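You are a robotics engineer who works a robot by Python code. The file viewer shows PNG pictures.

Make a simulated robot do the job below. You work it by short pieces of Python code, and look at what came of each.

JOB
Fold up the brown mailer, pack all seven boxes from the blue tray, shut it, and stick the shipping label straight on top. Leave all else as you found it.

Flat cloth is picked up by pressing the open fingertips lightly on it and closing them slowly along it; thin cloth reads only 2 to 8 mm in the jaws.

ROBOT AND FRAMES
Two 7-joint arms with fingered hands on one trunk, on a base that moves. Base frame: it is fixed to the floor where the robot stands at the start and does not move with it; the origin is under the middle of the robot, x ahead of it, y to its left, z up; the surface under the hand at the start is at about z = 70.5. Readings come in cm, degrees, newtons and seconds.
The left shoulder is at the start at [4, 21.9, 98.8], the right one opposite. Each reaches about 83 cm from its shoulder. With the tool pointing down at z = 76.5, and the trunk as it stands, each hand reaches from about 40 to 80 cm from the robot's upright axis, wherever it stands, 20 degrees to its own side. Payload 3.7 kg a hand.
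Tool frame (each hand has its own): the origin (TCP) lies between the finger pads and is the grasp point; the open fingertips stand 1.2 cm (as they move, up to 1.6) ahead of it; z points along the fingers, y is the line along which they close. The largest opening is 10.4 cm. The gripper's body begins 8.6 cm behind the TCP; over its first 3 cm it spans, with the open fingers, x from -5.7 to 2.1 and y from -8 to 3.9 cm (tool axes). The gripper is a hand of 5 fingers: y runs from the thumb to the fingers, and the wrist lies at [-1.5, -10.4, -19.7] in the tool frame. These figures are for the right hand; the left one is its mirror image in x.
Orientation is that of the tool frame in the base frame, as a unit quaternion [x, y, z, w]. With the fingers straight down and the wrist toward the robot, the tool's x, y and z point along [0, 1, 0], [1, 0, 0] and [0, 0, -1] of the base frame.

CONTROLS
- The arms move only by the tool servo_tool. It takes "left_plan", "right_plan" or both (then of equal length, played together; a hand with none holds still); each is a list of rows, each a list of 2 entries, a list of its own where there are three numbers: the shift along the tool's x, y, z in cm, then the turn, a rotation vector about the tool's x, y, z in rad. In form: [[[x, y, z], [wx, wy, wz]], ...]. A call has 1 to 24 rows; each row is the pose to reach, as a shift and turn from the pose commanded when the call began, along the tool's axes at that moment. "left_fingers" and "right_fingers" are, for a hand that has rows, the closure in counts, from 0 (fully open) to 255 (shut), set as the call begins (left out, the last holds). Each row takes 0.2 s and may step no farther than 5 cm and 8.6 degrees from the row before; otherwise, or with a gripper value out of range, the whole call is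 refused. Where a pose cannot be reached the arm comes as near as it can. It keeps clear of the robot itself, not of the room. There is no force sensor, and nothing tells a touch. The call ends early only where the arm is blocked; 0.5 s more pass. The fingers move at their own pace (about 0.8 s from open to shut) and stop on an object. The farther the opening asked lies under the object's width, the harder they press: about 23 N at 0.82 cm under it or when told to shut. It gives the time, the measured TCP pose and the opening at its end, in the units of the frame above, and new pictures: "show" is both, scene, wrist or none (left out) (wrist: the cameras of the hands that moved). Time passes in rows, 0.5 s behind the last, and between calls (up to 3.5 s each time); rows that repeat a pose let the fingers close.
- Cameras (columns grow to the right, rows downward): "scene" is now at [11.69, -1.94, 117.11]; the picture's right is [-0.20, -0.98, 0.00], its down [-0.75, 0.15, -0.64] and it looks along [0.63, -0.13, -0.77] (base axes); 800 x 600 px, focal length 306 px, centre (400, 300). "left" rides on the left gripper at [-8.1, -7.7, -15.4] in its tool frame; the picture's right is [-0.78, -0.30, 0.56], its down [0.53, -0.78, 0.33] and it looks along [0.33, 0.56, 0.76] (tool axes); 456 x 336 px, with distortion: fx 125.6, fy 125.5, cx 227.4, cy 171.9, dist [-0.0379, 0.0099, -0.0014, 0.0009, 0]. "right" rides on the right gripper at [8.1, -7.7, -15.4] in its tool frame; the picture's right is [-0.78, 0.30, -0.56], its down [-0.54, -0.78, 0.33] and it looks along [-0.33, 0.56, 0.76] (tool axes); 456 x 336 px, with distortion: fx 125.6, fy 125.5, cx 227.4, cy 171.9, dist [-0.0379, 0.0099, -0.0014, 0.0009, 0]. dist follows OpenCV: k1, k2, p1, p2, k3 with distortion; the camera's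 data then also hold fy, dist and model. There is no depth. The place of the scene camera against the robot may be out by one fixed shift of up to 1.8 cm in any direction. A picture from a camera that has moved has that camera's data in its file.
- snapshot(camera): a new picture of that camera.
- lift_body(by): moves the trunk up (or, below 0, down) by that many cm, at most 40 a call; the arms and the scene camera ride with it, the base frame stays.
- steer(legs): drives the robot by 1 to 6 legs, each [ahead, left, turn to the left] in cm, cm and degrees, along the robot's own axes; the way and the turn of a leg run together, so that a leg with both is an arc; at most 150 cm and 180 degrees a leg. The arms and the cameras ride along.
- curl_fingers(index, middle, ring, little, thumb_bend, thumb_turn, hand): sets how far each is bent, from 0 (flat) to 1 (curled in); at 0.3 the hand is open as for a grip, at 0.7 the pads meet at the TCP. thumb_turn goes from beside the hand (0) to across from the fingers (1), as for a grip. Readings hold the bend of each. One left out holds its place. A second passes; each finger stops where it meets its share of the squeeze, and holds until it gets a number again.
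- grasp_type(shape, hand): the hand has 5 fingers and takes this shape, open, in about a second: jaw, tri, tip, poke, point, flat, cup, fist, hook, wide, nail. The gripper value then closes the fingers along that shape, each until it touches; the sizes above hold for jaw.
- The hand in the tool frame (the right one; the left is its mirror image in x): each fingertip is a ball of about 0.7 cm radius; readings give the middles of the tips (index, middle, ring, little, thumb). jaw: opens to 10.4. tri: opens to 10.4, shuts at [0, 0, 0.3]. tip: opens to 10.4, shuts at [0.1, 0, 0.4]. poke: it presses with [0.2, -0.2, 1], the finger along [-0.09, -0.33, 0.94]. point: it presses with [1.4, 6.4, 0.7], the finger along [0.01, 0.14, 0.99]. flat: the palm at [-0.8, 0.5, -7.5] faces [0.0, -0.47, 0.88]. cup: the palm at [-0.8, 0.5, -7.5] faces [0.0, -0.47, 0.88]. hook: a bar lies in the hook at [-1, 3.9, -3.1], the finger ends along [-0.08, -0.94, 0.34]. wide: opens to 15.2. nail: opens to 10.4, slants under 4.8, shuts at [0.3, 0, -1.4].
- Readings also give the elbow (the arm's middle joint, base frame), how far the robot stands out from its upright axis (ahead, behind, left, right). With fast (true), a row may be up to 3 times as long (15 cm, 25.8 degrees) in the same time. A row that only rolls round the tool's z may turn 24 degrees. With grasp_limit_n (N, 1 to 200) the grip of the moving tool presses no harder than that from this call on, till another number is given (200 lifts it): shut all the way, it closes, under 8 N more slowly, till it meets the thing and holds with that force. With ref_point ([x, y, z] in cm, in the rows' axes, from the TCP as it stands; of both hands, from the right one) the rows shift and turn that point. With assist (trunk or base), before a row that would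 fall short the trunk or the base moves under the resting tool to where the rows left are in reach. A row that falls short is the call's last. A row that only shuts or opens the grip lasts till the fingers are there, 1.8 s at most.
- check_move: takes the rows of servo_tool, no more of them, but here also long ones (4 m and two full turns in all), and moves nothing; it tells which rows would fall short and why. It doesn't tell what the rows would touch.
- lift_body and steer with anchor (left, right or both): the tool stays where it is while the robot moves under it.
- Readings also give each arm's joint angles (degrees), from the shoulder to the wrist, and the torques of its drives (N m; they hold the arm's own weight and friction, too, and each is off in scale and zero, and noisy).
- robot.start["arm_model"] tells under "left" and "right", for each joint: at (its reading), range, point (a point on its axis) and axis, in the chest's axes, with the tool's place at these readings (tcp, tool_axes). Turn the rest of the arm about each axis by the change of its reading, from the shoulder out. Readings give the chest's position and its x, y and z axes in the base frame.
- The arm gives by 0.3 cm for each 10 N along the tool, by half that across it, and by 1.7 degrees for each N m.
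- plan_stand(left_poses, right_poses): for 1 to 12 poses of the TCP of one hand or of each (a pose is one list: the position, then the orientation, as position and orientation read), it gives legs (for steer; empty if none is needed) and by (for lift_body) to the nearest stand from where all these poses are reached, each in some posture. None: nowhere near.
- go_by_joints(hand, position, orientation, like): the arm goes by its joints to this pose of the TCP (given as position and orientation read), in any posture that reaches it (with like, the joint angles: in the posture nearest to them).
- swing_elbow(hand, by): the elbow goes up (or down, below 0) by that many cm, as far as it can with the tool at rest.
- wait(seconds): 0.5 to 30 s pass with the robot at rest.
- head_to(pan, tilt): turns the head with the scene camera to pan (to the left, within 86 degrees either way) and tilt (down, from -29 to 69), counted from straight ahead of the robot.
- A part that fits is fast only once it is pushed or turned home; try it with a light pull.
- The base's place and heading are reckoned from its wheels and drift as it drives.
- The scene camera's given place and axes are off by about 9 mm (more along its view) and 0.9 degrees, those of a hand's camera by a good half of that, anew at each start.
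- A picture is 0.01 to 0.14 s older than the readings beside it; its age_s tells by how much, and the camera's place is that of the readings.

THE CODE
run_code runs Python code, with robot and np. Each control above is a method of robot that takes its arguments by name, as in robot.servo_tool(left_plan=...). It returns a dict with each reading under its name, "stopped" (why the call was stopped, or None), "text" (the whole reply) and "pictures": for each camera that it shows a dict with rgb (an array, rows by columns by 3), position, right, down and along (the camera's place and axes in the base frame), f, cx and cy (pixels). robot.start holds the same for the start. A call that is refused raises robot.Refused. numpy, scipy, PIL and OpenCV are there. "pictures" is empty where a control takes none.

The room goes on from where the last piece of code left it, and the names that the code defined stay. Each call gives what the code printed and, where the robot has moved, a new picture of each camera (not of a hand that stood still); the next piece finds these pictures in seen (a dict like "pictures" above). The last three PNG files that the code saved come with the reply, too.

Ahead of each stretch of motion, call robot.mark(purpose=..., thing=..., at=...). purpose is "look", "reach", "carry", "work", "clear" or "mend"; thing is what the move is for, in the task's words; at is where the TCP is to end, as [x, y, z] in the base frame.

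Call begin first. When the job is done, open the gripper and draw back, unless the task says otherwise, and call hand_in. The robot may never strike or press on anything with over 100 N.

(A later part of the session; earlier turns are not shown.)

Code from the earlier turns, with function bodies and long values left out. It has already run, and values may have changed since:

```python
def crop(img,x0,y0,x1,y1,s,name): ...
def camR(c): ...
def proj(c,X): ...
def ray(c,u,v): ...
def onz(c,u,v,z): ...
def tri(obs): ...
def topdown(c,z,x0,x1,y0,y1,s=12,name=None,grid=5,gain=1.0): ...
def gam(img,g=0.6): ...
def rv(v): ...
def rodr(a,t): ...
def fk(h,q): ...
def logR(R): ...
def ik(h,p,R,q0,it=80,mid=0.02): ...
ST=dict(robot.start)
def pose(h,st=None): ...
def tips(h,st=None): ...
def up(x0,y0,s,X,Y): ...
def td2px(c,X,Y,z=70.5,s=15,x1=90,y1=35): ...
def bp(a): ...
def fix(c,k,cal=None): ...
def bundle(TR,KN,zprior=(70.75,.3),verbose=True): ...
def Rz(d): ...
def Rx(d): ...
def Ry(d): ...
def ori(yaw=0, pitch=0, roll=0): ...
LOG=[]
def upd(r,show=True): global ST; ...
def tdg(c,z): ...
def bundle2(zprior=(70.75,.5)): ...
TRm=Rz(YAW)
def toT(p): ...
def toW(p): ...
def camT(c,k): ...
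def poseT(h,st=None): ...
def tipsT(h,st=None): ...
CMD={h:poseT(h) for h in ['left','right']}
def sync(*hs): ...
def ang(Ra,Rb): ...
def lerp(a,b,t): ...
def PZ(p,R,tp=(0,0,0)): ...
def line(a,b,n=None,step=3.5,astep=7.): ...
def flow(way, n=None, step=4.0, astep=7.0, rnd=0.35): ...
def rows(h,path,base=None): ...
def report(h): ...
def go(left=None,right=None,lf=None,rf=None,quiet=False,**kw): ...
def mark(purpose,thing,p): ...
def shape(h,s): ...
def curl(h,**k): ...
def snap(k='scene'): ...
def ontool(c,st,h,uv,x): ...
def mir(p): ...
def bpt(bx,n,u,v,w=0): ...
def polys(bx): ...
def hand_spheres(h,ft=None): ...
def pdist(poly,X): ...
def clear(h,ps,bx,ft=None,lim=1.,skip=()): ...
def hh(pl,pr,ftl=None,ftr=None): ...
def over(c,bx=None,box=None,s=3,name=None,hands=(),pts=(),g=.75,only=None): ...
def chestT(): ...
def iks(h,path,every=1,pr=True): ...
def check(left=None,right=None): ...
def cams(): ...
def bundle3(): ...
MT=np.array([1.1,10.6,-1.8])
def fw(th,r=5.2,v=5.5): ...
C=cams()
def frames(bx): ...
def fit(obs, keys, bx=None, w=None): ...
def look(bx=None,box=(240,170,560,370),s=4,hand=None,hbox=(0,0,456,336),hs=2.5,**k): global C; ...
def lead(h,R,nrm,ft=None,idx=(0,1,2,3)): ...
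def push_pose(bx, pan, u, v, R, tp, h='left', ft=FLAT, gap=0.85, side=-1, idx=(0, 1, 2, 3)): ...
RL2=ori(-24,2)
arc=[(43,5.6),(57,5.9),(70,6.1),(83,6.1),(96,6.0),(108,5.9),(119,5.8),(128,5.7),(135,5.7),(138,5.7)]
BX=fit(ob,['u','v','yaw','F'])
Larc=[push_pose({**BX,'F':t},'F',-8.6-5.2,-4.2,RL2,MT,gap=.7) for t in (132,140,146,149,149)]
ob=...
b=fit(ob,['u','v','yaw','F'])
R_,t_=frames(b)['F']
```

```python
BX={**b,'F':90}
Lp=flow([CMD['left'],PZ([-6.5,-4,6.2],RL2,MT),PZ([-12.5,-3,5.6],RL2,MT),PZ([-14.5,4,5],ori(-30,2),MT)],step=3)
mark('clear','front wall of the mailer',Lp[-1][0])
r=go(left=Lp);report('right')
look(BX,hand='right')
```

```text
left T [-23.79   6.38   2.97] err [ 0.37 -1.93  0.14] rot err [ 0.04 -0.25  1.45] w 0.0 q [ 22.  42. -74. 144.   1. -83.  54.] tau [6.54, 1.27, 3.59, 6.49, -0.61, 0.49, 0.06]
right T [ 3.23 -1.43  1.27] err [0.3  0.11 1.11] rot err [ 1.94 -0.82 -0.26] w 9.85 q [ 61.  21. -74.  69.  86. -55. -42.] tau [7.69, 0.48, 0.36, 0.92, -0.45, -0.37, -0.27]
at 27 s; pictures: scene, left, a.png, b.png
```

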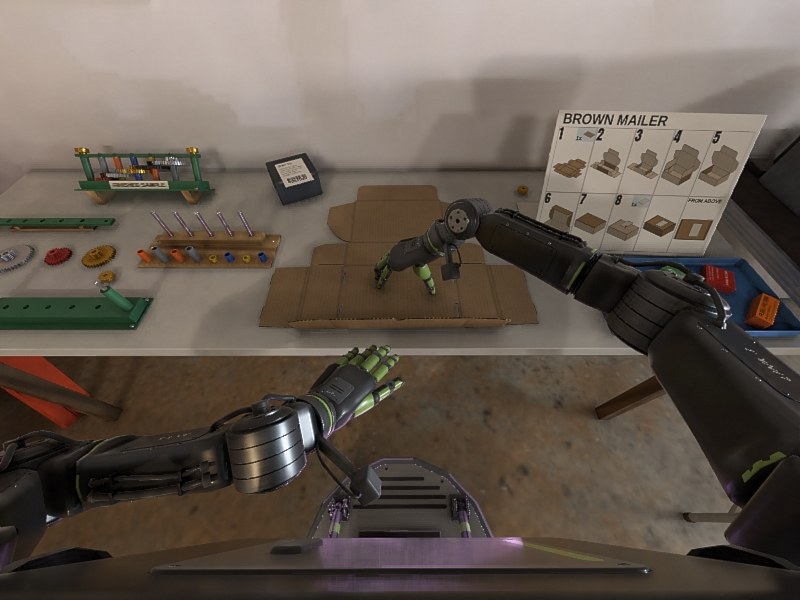

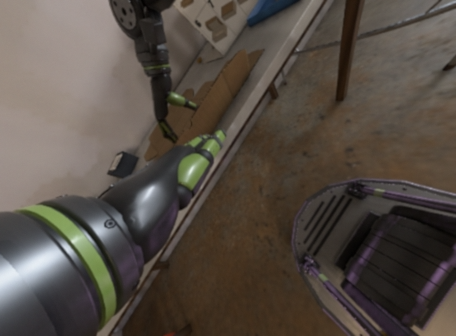

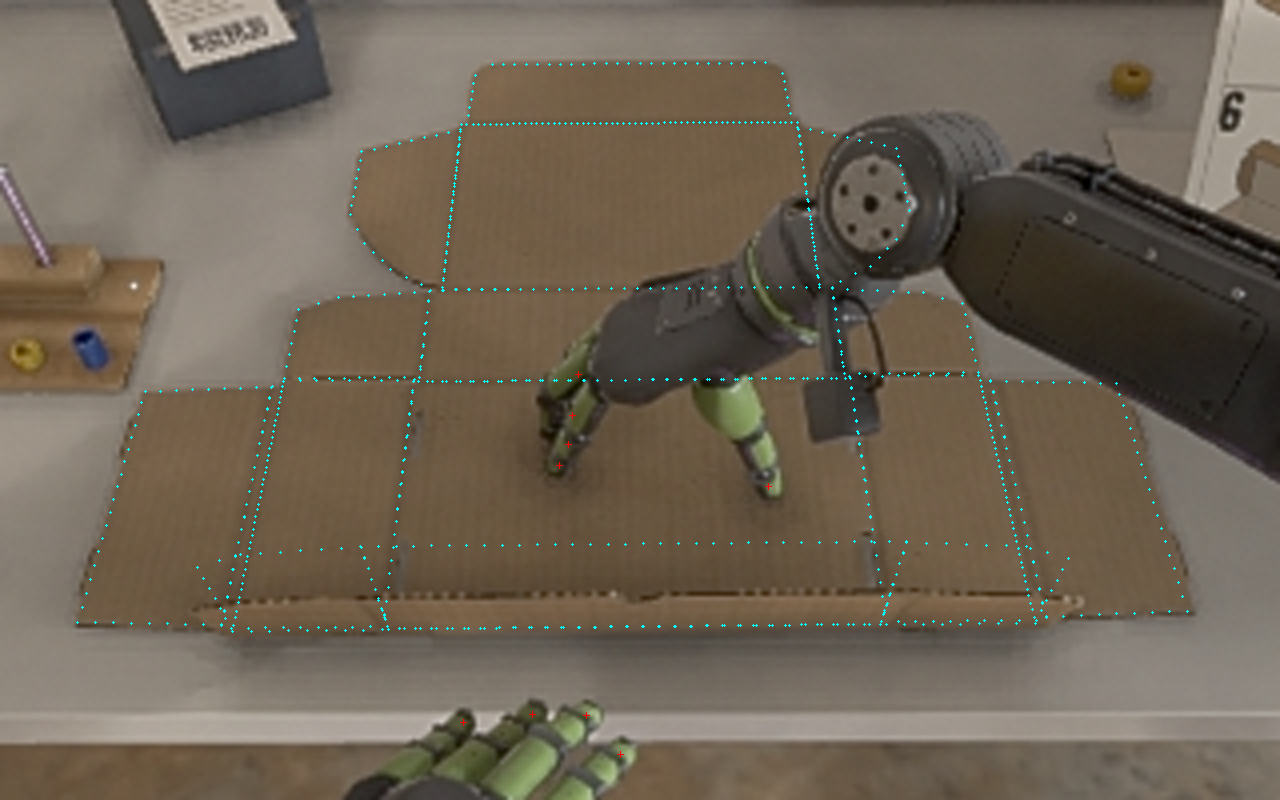

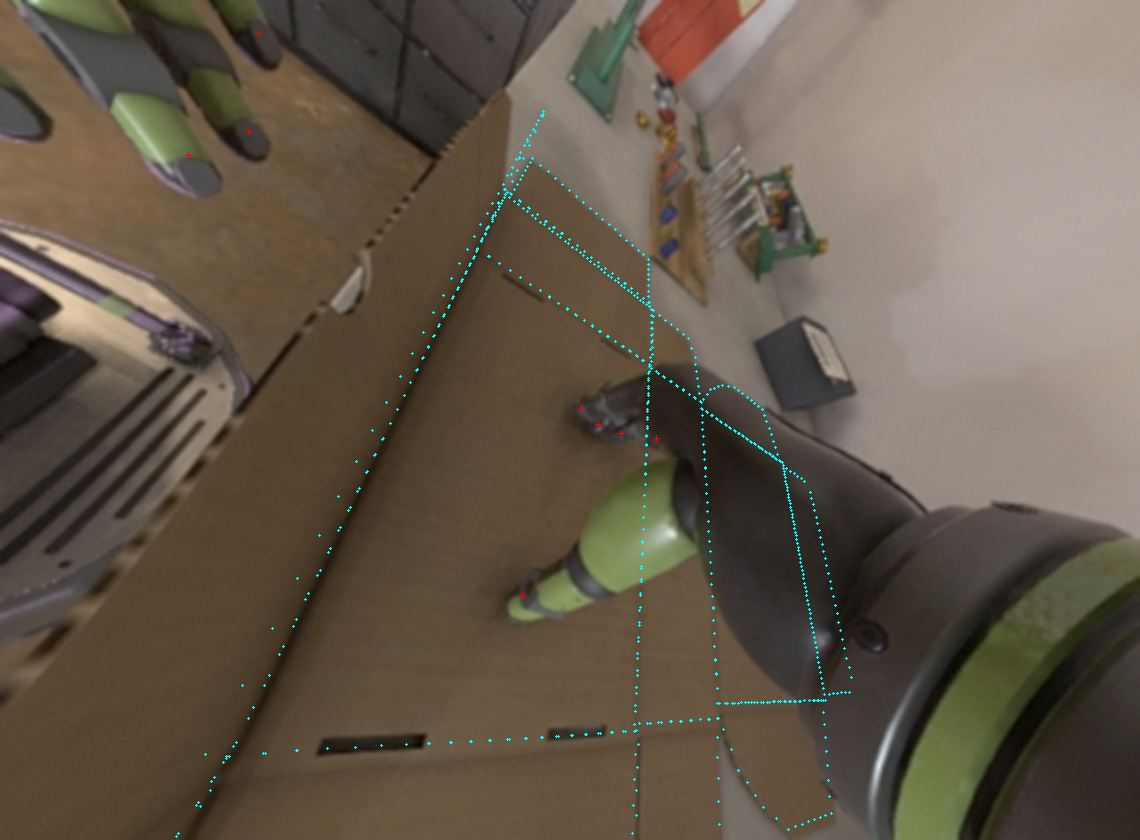

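```python
print(r['text'][:300]);print([k for k in r if k not in robot.start])
ob=[(C['scene'],(240,170,4),[('base',8.6,13.2,412,378),('iL',-8,29.3,76,624),('iL',8,29.3,144,390),('iR',-8,-29.3,1194,614),('iR',8,-29.3,1125,381),('wL',30.2,18.9,359,151),('eFL',-14.7,21.05,189,609),('eFR',-14.7,-21.05,1085,601),('F',-16.35,1,611,593),('lid',16.4,12.1,437,286)]),(C['right'],(0,0,2.5),[('eFL',-14.7,21.05,507,92),('F',-16.35,-1,330,308)])]
BX=fit(ob,['u','v','yaw','F'])
def jac(h,st):
    p,R,pts,axs=fk(h,st[h+'_joint angles']);return np.vstack([np.cross(axs,(p-pts)/100).T,axs.T]),p,R,pts,axs
def gfeat(h,st):
    J,p,R,pts,axs=jac(h,st);g=np.array([0,0,9.81]);Fm=[]
    for X,k in [(pts[3],3),(pts[5],5),(pts[5]+(pts[6]-pts[5])*2,7),(p,7),(p+R@[8*(1 if h=='right' else -1),-8,-15],7)]:
        Fm.append([np.cross(axs[i],(X-pts[i])/100)@g if i<k else 0 for i in range(7)])
    return np.array(Fm).T
print(len(LOG),[round(l['time'],1) for l in LOG])
free={'left':[0,4,9,10,13],'right':[0,4]}
Am=np.vstack([gfeat(h,LOG[i]) for h in free for i in free[h]]);bm=np.concatenate([LOG[i][h+'_joint torques'] for h in free for i in free[h]])
GM=np.linalg.lstsq(Am,bm,rcond=None)[0];print(GM,np.std(Am@GM-bm))
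def force(h,st=None,tp=(0,0,0)):
    st=st or ST;J,p,R,pts,axs=jac(h,st);t=np.array(st[h+'_joint torques'])-gfeat(h,st)@GM
    Jp=np.cross(axs,(p+R@np.array(tp)-pts)/100);w=np.array([1,1,1,1,2,2,2.])
    Fv=np.linalg.lstsq(Jp*w[:,None],t*w,rcond=None)[0]
    return TRm.T@np.array(st['chest axes']).T@Fv   # force the hand exerts, table frame
for i,l in enumerate(LOG): print(i,force('left',l,MT),force('right',l))
```

```text
time: 27.4
left_position: [20.3, -11.46, 73.67]
left_orientation: [0.824, 0.566, 0.012, 0.015]
left_gripper_width: 0.0
left_shape: flat
left_bend: [0.0, 0.0, 0.01, 0.03, 0.32, 0.0]
left_fingertips: [[-1.21, 9.56, -2.43], [1.11, 10.61, -2.07], [3.33, 9.5, -1.98], [5.37, 7.31, -3.32], [-4.17, 5.75, -4
['left hand out of reach, approached as far as the arm can', "left joints allow a turn about the tool's z of"]
{'u': 2.38, 'v': 0.19, 'yaw': 1.01, 'F': 71.13} rms 1.65 max 6.7
13 [1.9, 4.0, 5.2, 6.1, 10.2, 11.3, 12.1, 14.8, 16.5, 20.9, 23.4, 24.9, 27.4]
Traceback (most recent call last):
  File "code33", line 14, in <module>
    Am=np.vstack([gfeat(h,LOG[i]) for h in free for i in free[h]]);bm=np.concatenate([LOG[i][h+'_joint torques'] for h in free for i in free[h]])
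                          ~~~^^^
IndexError: list index out of range
at 27 s; pictures: none, as the robot has not moved
```

```python
print({k:r[k] for k in r if k not in robot.start})
free={'left':[0,4,9,12],'right':[0,4]}
Am=np.vstack([gfeat(h,LOG[i]) for h in free for i in free[h]]);bm=np.concatenate([LOG[i][h+'_joint torques'] for h in free for i in free[h]])
GM=np.linalg.lstsq(Am,bm,rcond=None)[0];print(GM,np.std(Am@GM-bm))
def force(h,st=None,tp=(0,0,0)):
    st=st or ST;J,p,R,pts,axs=jac(h,st);t=np.array(st[h+'_joint torques'])-gfeat(h,st)@GM
    Jp=np.cross(axs,(p+R@np.array(tp)-pts)/100);w=np.array([1,1,1,1,2,2,2.])
    Fv=np.linalg.lstsq(Jp*w[:,None],t*w,rcond=None)[0]
    return TRm.T@np.array(st['chest axes']).T@Fv
for i,l in enumerate(LOG): print(i,round(l['time'],1),force('left',l,MT),force('right',l))
```

```text
{'left hand out of reach, approached as far as the arm can': 'row 7 (row 7: joint 4 at its end (1 is at the shoulder); short by 1.0 cm and 1.0 degrees)', "left joints allow a turn about the tool's z of": [310.0, -80.0]}
[  2.38  14.51 -29.23  19.97  -3.05] 0.5326030813586482
0 1.9 [-3.92 -0.4   2.54] [-0.62 -0.68 -1.57]
1 4.0 [-2.28 -0.75  2.08] [ 0.61 -0.6  -2.71]
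2 5.2 [-3.2 -0.8  1.8] [-0.08 -0.6  -2.12]
3 6.1 [-2.84 -0.82  2.14] [-0.21 -1.   -2.23]
4 10.2 [ 0.15  0.07 -1.08] [-1.21 -1.59 -0.63]
5 11.3 [ 0.06  0.48 -0.52] [-0.14 -0.58 -6.88]
6 12.1 [-0.    0.59 -0.85] [ -0.12   0.43 -13.78]
7 14.8 [ 4.9  -1.35  2.5 ] [ -6.23  -1.84 -13.78]
8 16.5 [-0.71 -0.22 -0.39] [ -2.84  -2.73 -13.68]
9 20.9 [-0.33  0.87  0.58] [  1.8    1.68 -18.55]
10 23.4 [ 1.58  1.39 -0.32] [ -7.03  -4.6  -14.46]
11 24.9 [ 3.39  1.24 -3.92] [ -3.74  -3.14 -15.75]
12 27.4 [-1.07  0.33  0.79] [ -0.16   2.16 -18.34]
at 27 s; pictures: none, as the robot has not moved
```

```python
BX.update(F=70)
sync('left')
pre=push_pose({**BX,'F':66},'F',-8.6-5.9,-2.2,RL2,MT,gap=1.2)
Lp=line(CMD['left'],pre,6)
c0=CMD['right'];hold=(c0[0]+[2.3,0,0],c0[1])
Rp=[(c0[0]+[.1,0,1.2],c0[1]),(c0[0]+[.7,0,2],c0[1]),(hold[0]+[-.3,0,2],c0[1]),(hold[0]+[0,0,1.1],c0[1]),(hold[0]+[0,0,.4],c0[1]),hold]
mark('reach','front wall of the mailer',pre[0])
r=go(Lp,Rp)
print(tipsT('right'),force('right'))
arc=[(72,5.9),(86,6.0),(100,6.0),(113,5.95),(126,5.9),(138,5.9),(150,5.9),(160,5.9),(168,5.9),(174,5.9)]
Larc=[push_pose({**BX,'F':t},'F',-8.6-r_,-2.2,RL2,MT,gap=1.0) for t,r_ in arc]
for (t,_),p in zip(arc,Larc): print(t,p[0]+p[1]@MT,hh(p,poseT('right'))[0],clear('right',poseT('right'),{**BX,'F':t},lim=2,skip=['base','B']))
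iks('left',Larc,4);
```

```text
left T [-20.26   0.9    2.48] err [-0.08 -0.14  0.02] rot err [ 0.17  0.15 -0.03] w 0.0 q [ 26.  27. -73. 133.   2. -90.  56.] tau [8.09, -0.53, 4.46, 6.34, -0.79, 0.67, 0.04]
right T [ 5.33 -1.32  1.25] err [0.09 0.21 1.09] rot err [ 1.63 -0.54 -0.03] w 9.73 q [ 62.  17. -72.  60.  88. -57. -48.] tau [8.78, 1.46, 1.01, 0.53, -0.71, -0.13, -0.28]
[[ 5.73  4.57  0.86]
 [ 7.31  4.21  0.86]
 [ 9.08  3.97  1.23]
 [10.58  3.58  3.1 ]
 [ 4.34 -7.19  1.15]] [  1.24   0.72 -17.2 ]
72 [-9.35 -2.22  5.09] 11.2 ['table/idx 0.2']
86 [-7.87 -2.19  5.82] 9.8 ['table/idx 0.2']
100 [-6.23 -2.16  6.02] 8.8 ['table/idx 0.2']
113 [-4.81 -2.14  5.8 ] 7.5 ['table/idx 0.2']
126 [-3.55 -2.11  5.3 ] 6.4 ['table/idx 0.2']
138 [-2.49 -2.1   4.64] 5.6 ['table/idx 0.2']
150 [-1.59 -2.08  3.77] 5.1 ['table/idx 0.2']
160 [-0.99 -2.07  2.91] 4.9 ['table/idx 0.2']
168 [-0.62 -2.06  2.15] 4.9 ['F/th 1.9', 'table/idx 0.2']
174 [-0.42 -2.06  1.55] 4.9 ['F/th 1.8', 'table/idx 0.2']
0 e0.0 m11(j4) [ 26.  28. -72. 133.   3. -90.  55.] elbow [-33.  35.  13.]
4 e0.0 m19(j4) [ 33.  28. -68. 125.  12. -84.  52.] elbow [-30.  35.  15.]
8 e0.0 m27(j4) [ 34.  28. -69. 117.  12. -75.  52.] elbow [-29.  35.  15.]
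9 e0.0 m28(j4) [ 34.  28. -70. 116.  12. -74.  52.] elbow [-29.  35.  15.]
at 29 s; pictures: scene, right, left
```

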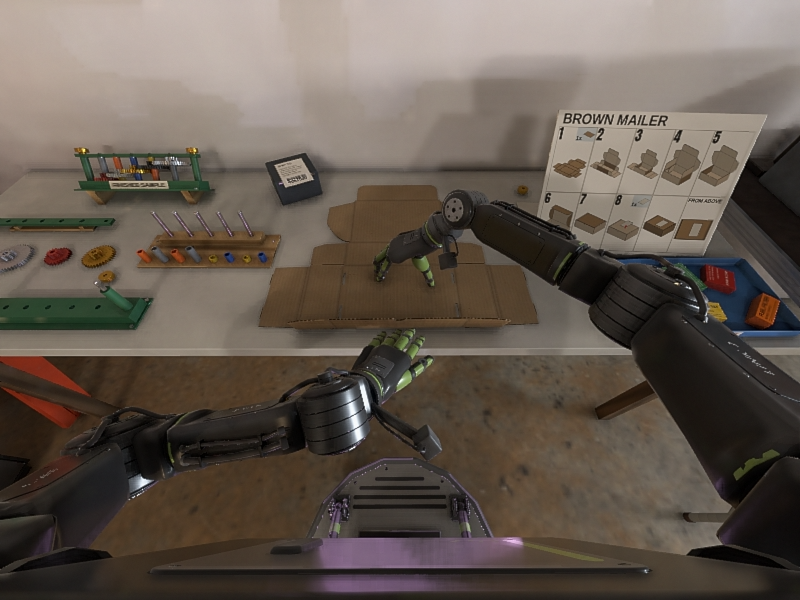

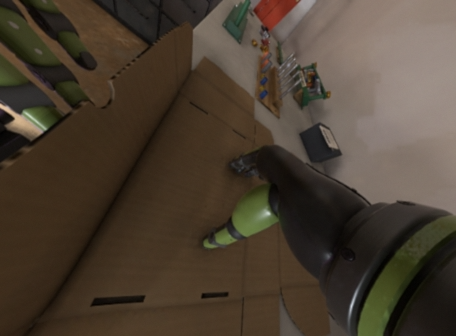

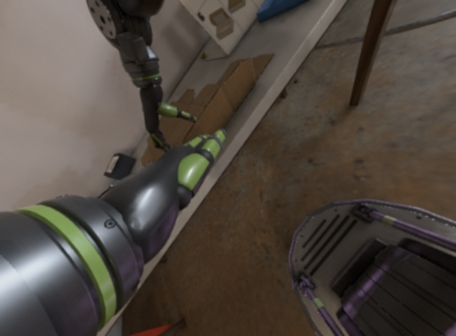

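```python
last=Larc[-1]
Lp=Larc+[(last[0]+[.1,0,-.7],last[1]),(last[0]+[.15,0,-1.2],last[1])]
mark('work','crease the front wall',Lp[-1][0])
r=go(left=Lp);print(force('left',tp=MT),force('right'),tipsT('left'))
look({**BX,'F':174},hand='right')
```

```text
left T [-10.4    0.74  -0.69] err [-0.06 -0.48  1.12] rot err [-1.29 -4.49 -0.62] w 0.0 q [ 30.  27. -68. 116.   5. -71.  50.] tau [5.74, 4.2, 3.24, -1.28, 0.67, -1.33, 0.34]
[  6.14   1.23 -16.61] [ -5.43  -3.48 -12.34] [[-2.54 -4.23  2.81]
 [ 0.05 -2.75  3.43]
 [-0.26 -0.29  3.71]
 [-1.93  2.72  3.51]
 [-7.46 -5.25  4.64]]
at 32 s; pictures: scene, left, a.png, b.png
```

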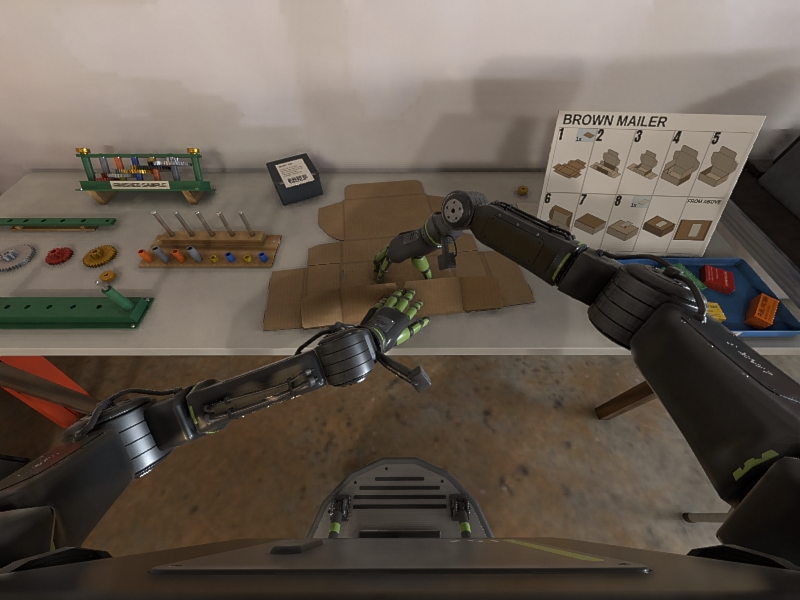

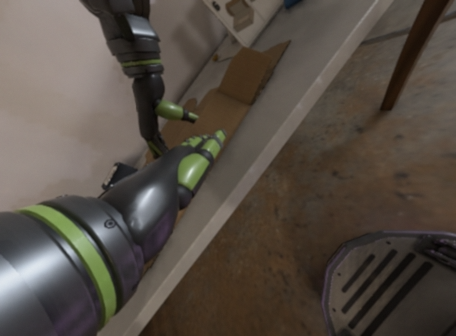

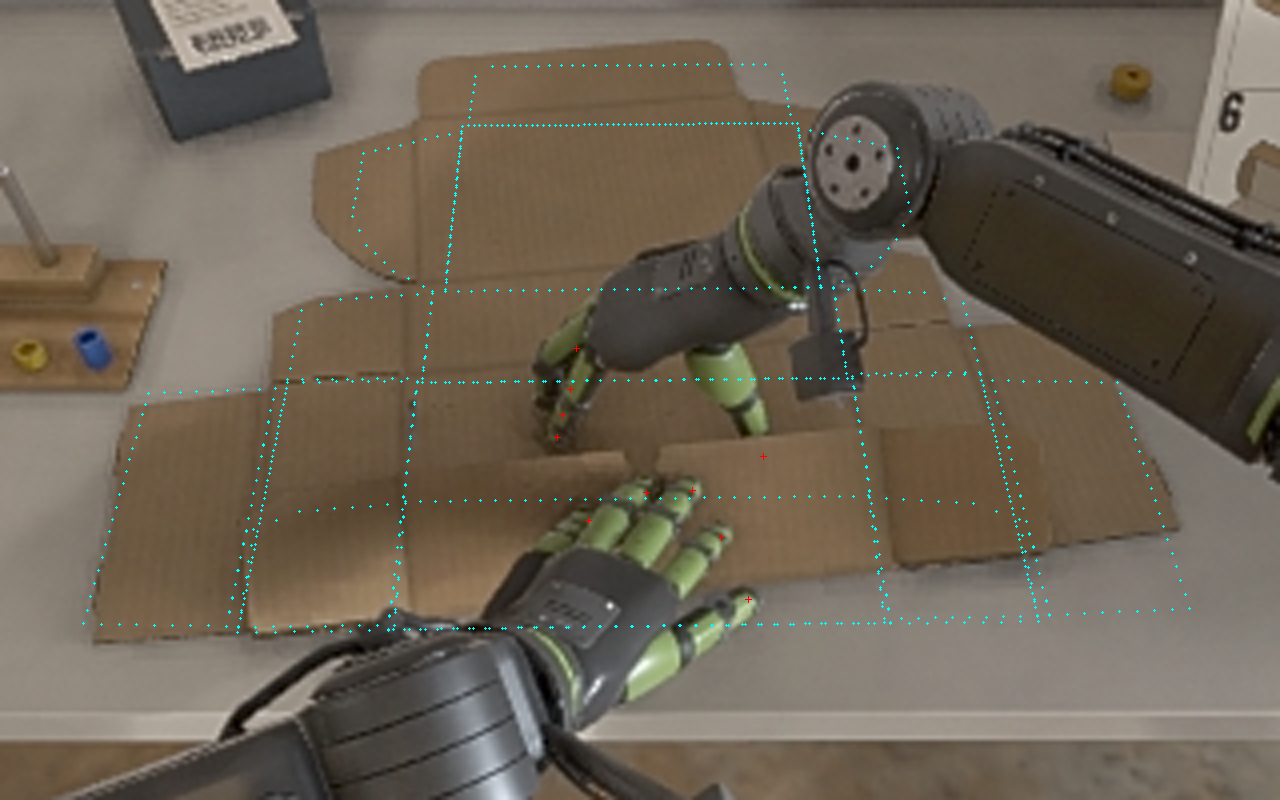

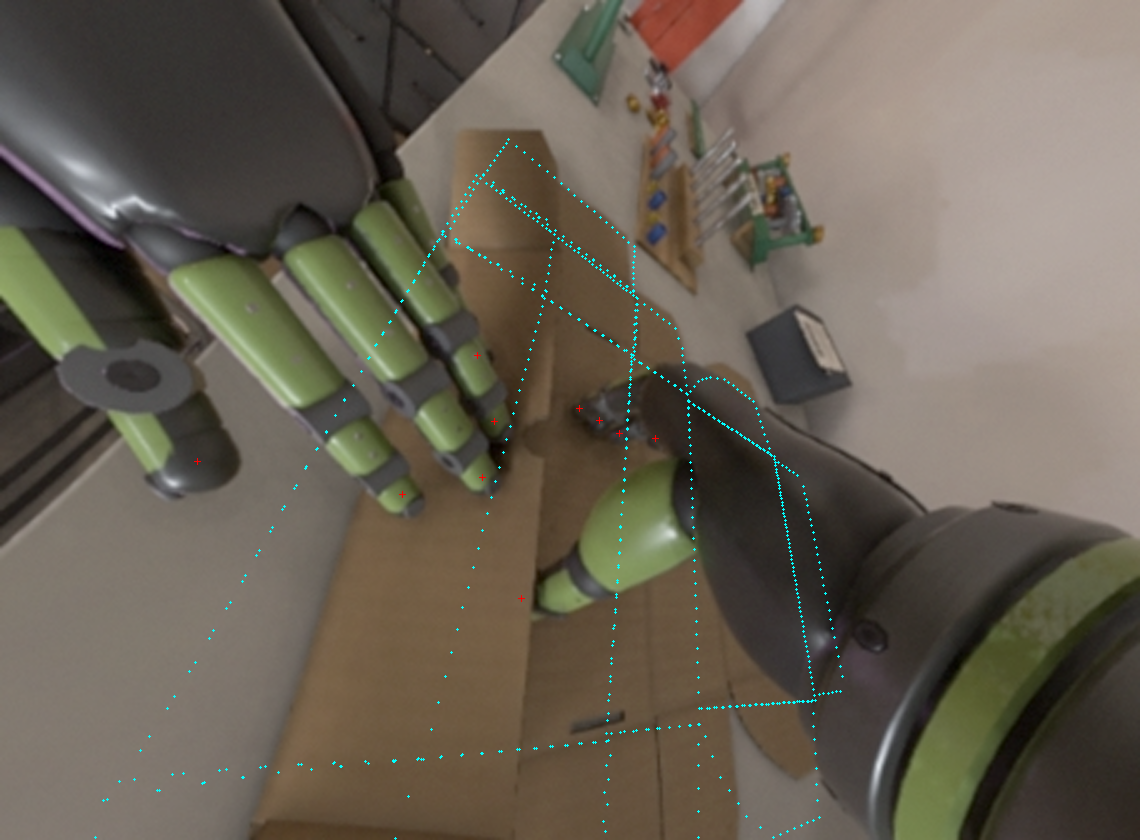

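```python
ob=[(C['scene'],(240,170,4),[('base',8.6,13.2,402,373),('iL',-8,29.3,94,641),('iL',8,29.3,130,406),('iR',-8,-29.3,1180,527),('wL',30.2,18.9,316,155),('F',-16.35,-12.9,878,427),('F',-8.6,-12.9,893,566),('F',-16.35,1,624,451),('F',-16.35,-1,663,445),('F',-8.6,12.9,408,615),('lid',16.4,12.1,414,281)]),
(C['right'],(0,0,2.5),[('base',2.65,-12.75,572,729),('base',6.14,-12.75,625,716),('F',-16.35,-12.9,514,828),('F',-8.6,-12.9,255,820),('F',-15.3,0,524,443),('F',-16.35,12.9,545,243),('F',-8.6,12.9,452,247)])]
b=fit(ob,['u','v','yaw','F'],{**BX,'F':150})
print(clear('right',poseT('right'),b,lim=2),clear('left',poseT('left'),b,lim=2))
C['left']=snap('left')
over(C['left'],None,(120,20,320,190),6,'a.png')
over(C['right'],None,(0,200,330,336),4,'b.png');
```

```text
{'u': 4.37, 'v': 0.03, 'yaw': 7.34, 'F': 145.0} rms 1.92 max 7.3
['base/idx 0.1', 'F/th 0.3', 'table/idx 0.1'] ['F/mid -0.2']
at 32 s; pictures: a.png, b.png
```

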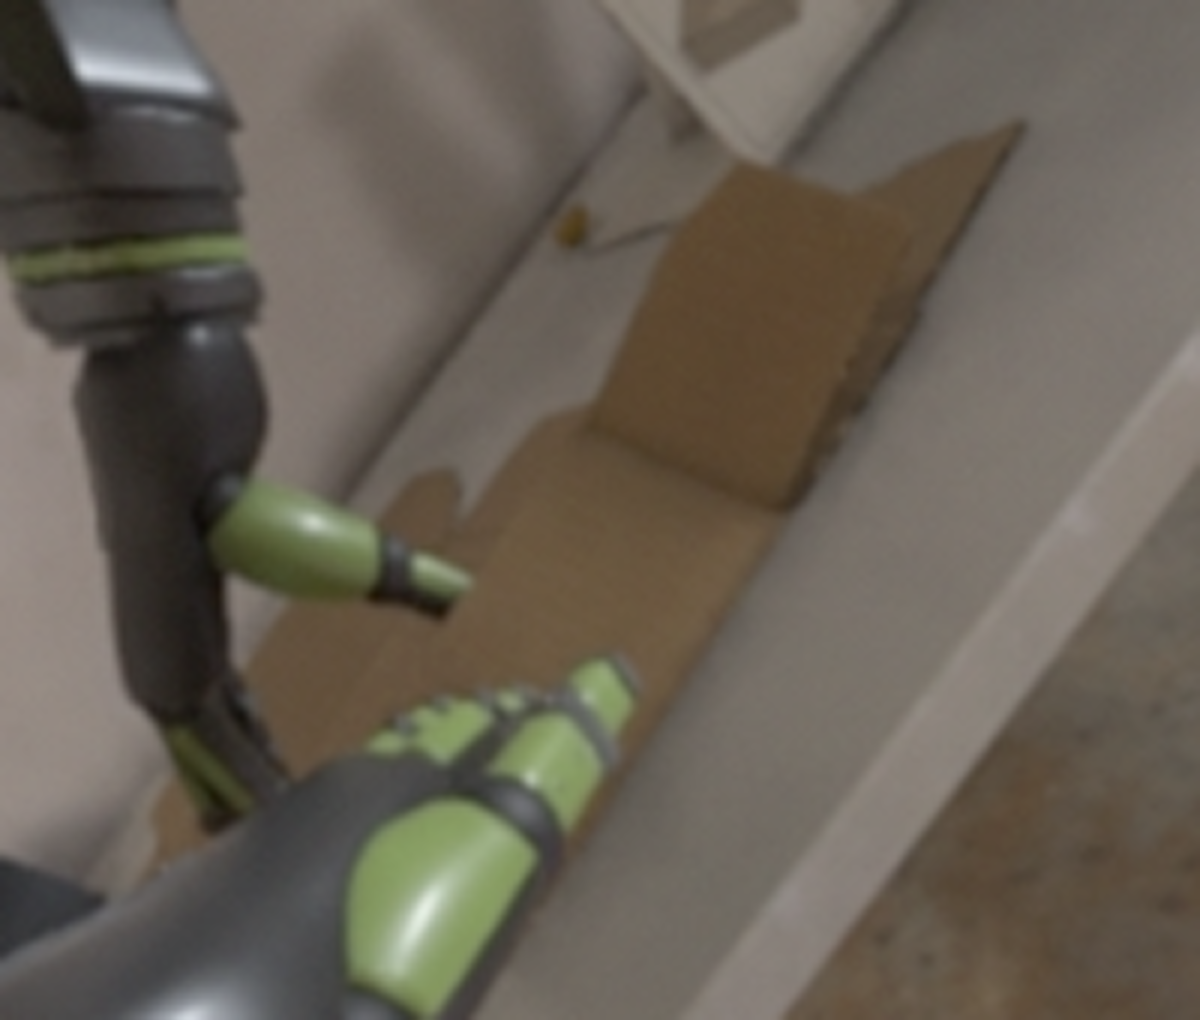

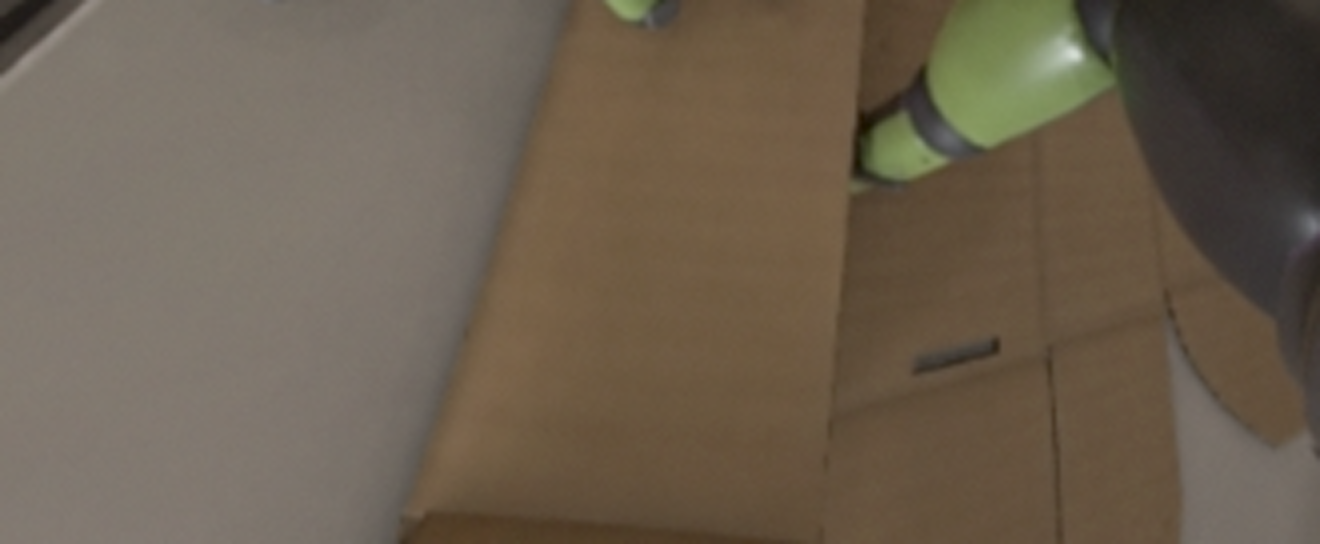

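```python
BX=b
c0=CMD['right']
Rp=[(c0[0]+[.3,0,1.2],c0[1]),(c0[0]+[1,0,2.6],c0[1]),(c0[0]+[1.5,0,4.5],c0[1])]
mark('clear','base of the mailer',Rp[-1][0])
r=go(right=Rp);report('left');print(force('left',tp=MT),force('right'),tipsT('left'))
look(BX,hand='right')
```

```text
right T [ 6.7  -1.52  4.8 ] err [-0.03  0.02  0.14] rot err [ 0.1   0.04 -0.16] w 9.79 q [ 67.  16. -73.  59.  90. -61. -46.] tau [16.16, 0.09, 5.63, 2.69, 0.53, 0.47, -0.19]
left T [-9.74  0.66 -0.39] err [ 0.59 -0.56  1.42] rot err [-1.49 -4.86 -0.46] w 0.0 q [ 30.  27. -68. 116.   5. -71.  50.] tau [0.56, 5.3, -0.6, -1.74, 2.64, -2.39, 0.15]
[ -2.87   3.51 -20.86] [ 0.7   1.11 -2.74] [[-1.89 -4.28  3.18]
 [ 0.09 -2.76  3.  ]
 [ 0.15 -0.22  3.22]
 [-1.24  2.76  4.01]
 [-6.83 -5.31  4.98]]
at 35 s; pictures: scene, right, left, a.png, b.png
```

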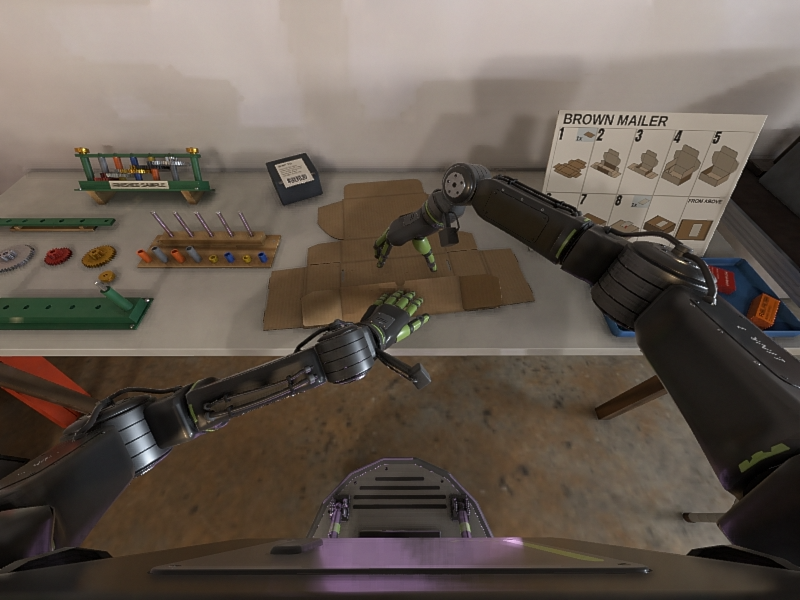

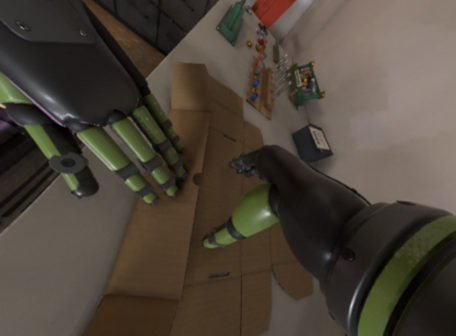

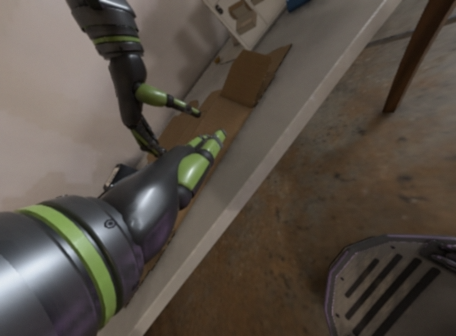

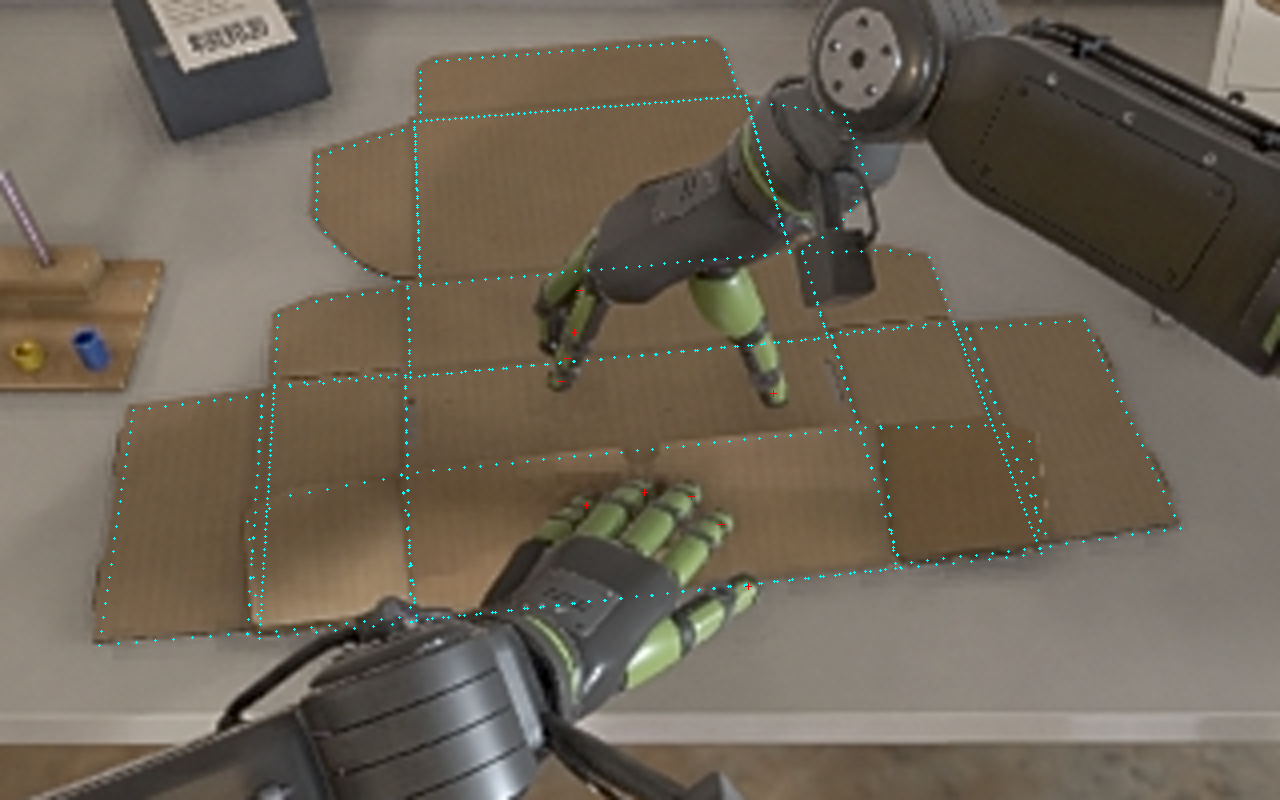

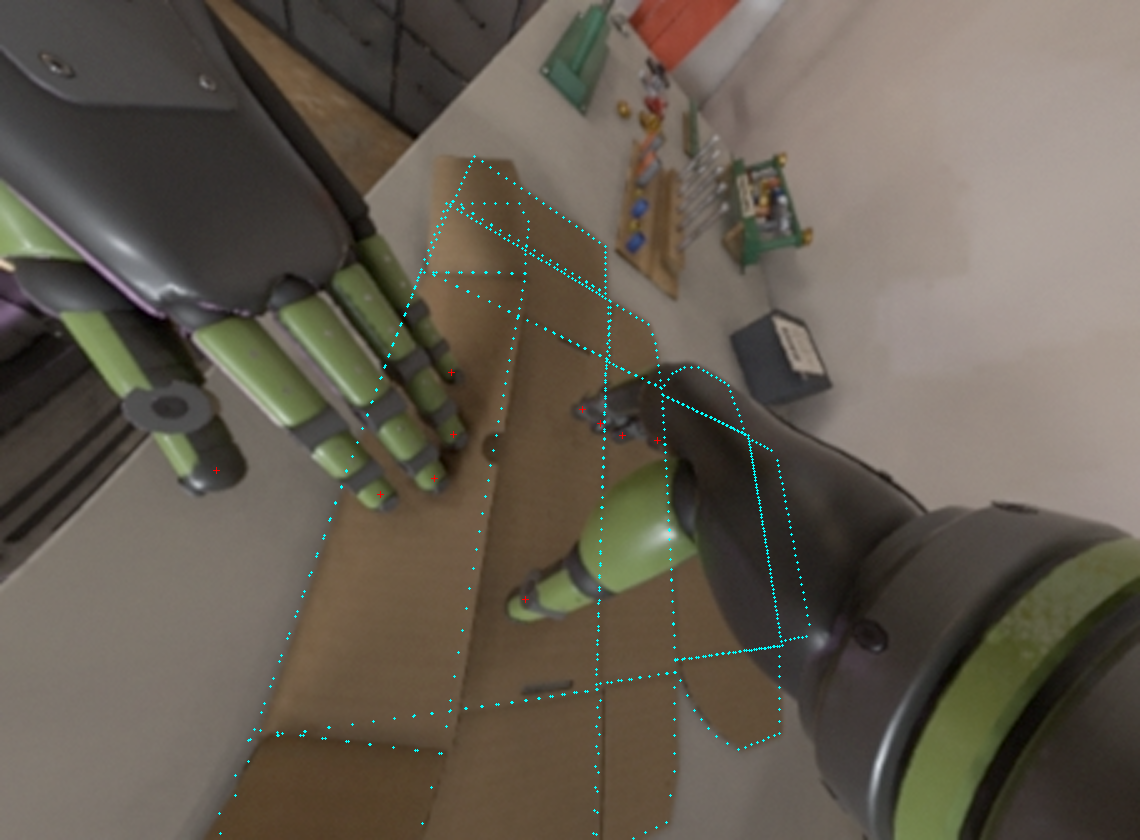

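```python
BX.update(u=4.5,yaw=7.6)
Lp=[push_pose({**BX,'F':t},'F',-8.6-5.6,-1.5,RL2,MT,gap=1.0) for t in (155,138,120,100,80)]
Lp+=[PZ([-10.3,-2,5.2],RL2,MT),PZ([-11.5,-1.5,5.2],RL2,MT)]
iks('left',Lp,3)
mark('clear','front wall of the mailer',Lp[-1][0])
r=go(left=Lp);print(force('left',tp=MT))
BX['F']=80
look(BX,hand='right')
```

```text
0 e0.0 m28(j4) [ 34.  26. -66. 116.  14. -76.  48.] elbow [-29.  34.  15.]
3 e0.0 m18(j4) [ 33.  27. -69. 126.  11. -86.  53.] elbow [-29.  34.  15.]
6 e0.0 m7(j4) [ 18.  27. -68. 137.  -2. -91.  49.] elbow [-36.  34.  12.]
left T [-21.54   1.42   3.1 ] err [ 0.03 -0.36  0.07] rot err [ 0.02  0.2  -0.03] w 0.0 q [ 24.  28. -74. 137.  -0. -92.  56.] tau [7.28, -0.99, 3.77, 6.24, -0.81, 0.48, 0.04]
[-1.24  0.78  1.3 ]
at 38 s; pictures: scene, left, a.png, b.png
```

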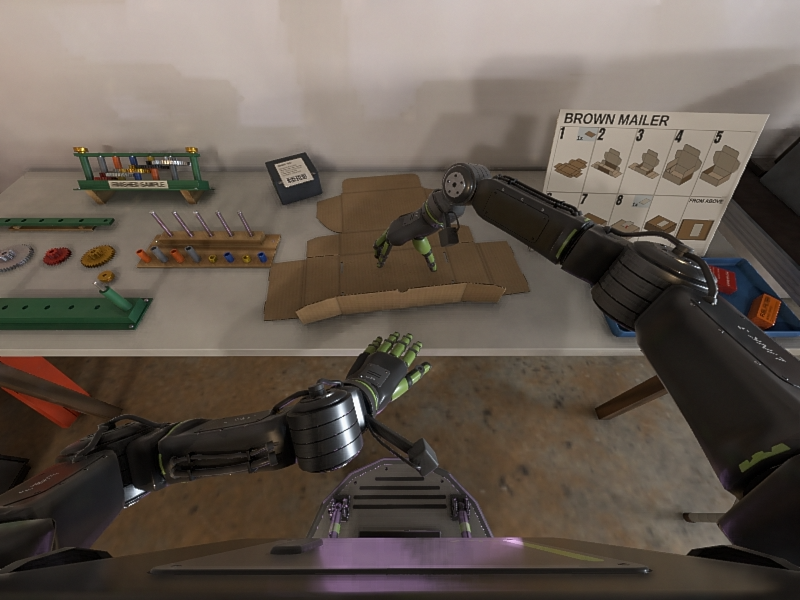

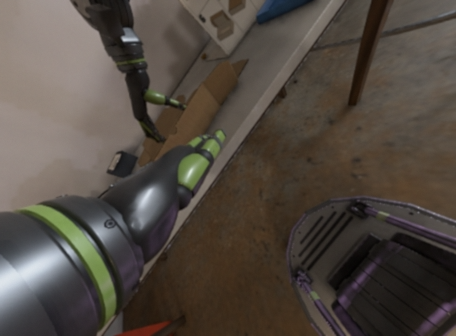

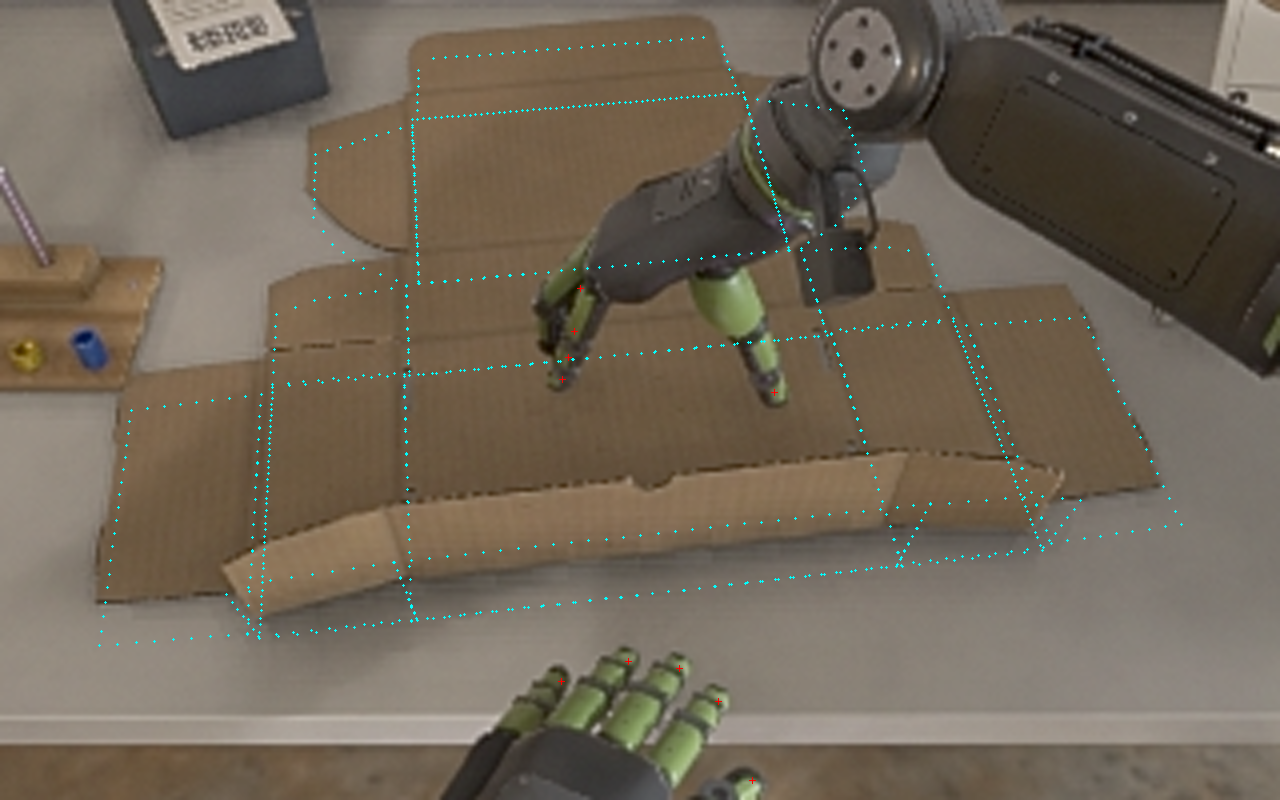

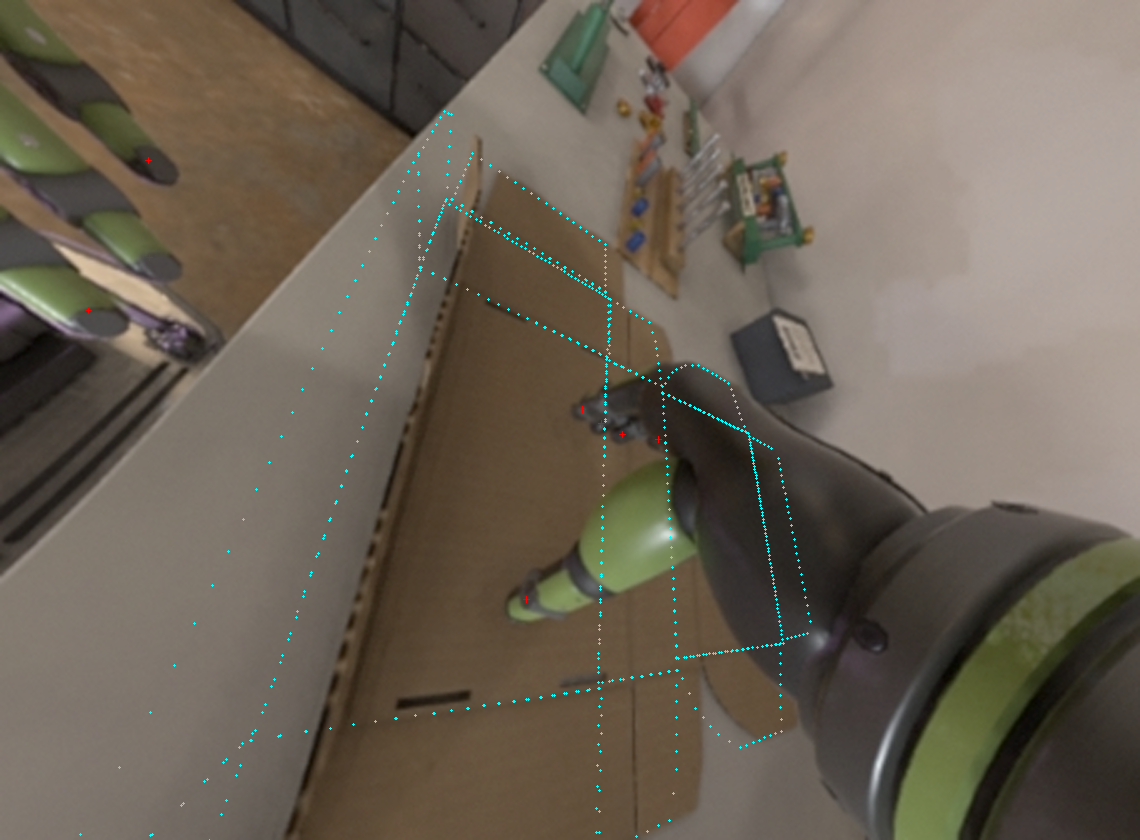

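```python
ob=[(C['scene'],(240,170,4),[('base',8.6,13.2,402,340),('iL',-8,29.3,96,600),('iR',8,-29.3,1066,285),('iR',-8,-29.3,1160,486),('wL',30.2,18.9,311,130),('F',-16.35,-12.9,908,451),('F',-8.6,-12.9,888,525),('F',-16.35,12.9,383,507),('F',-8.6,12.9,406,579),('lid',16.4,12.1,410,249),('eFL',-14.7,21.05,223,566),('eFR',-14.7,-21.05,1064,477),('eFL',-8.85,21.05,248,616),('eFR',-8.85,-21.05,1026,531)]),
(C['right'],(0,0,2.5),[('base',2.65,-12.75,562,684),('base',-6.14,-12.75,398,705),('base',-2.65,-12.75,470,695),('eFL',-14.7,21.05,477,137)])]
BX=fit(ob,['u','v','yaw','F','eFL','eFR'])
c=C['scene']
_=topdown(c,0,-20,50,-45,60,11,'a.png',gain=1.4)
print([onz(c,*up(240,170,4,*p),z) for p,z in [((125,388),0),((163,262),1)]])
print(polys(BX)['iL'])
```

```text
{'u': 7.17, 'v': 0.58, 'yaw': 7.55, 'F': 83.44, 'eFL': -9.4, 'eFR': -10.38} rms 0.90 max 2.5
[array([10.2, 30.8, -0. ]), array([19.93, 30.39,  1.  ])]
[[-3.86 21.01 -0.08]
 [12.5  23.18 -0.08]
 [11.26 30.63 -0.08]
 [-4.6  28.53 -0.08]]
at 38 s; pictures: a.png
```

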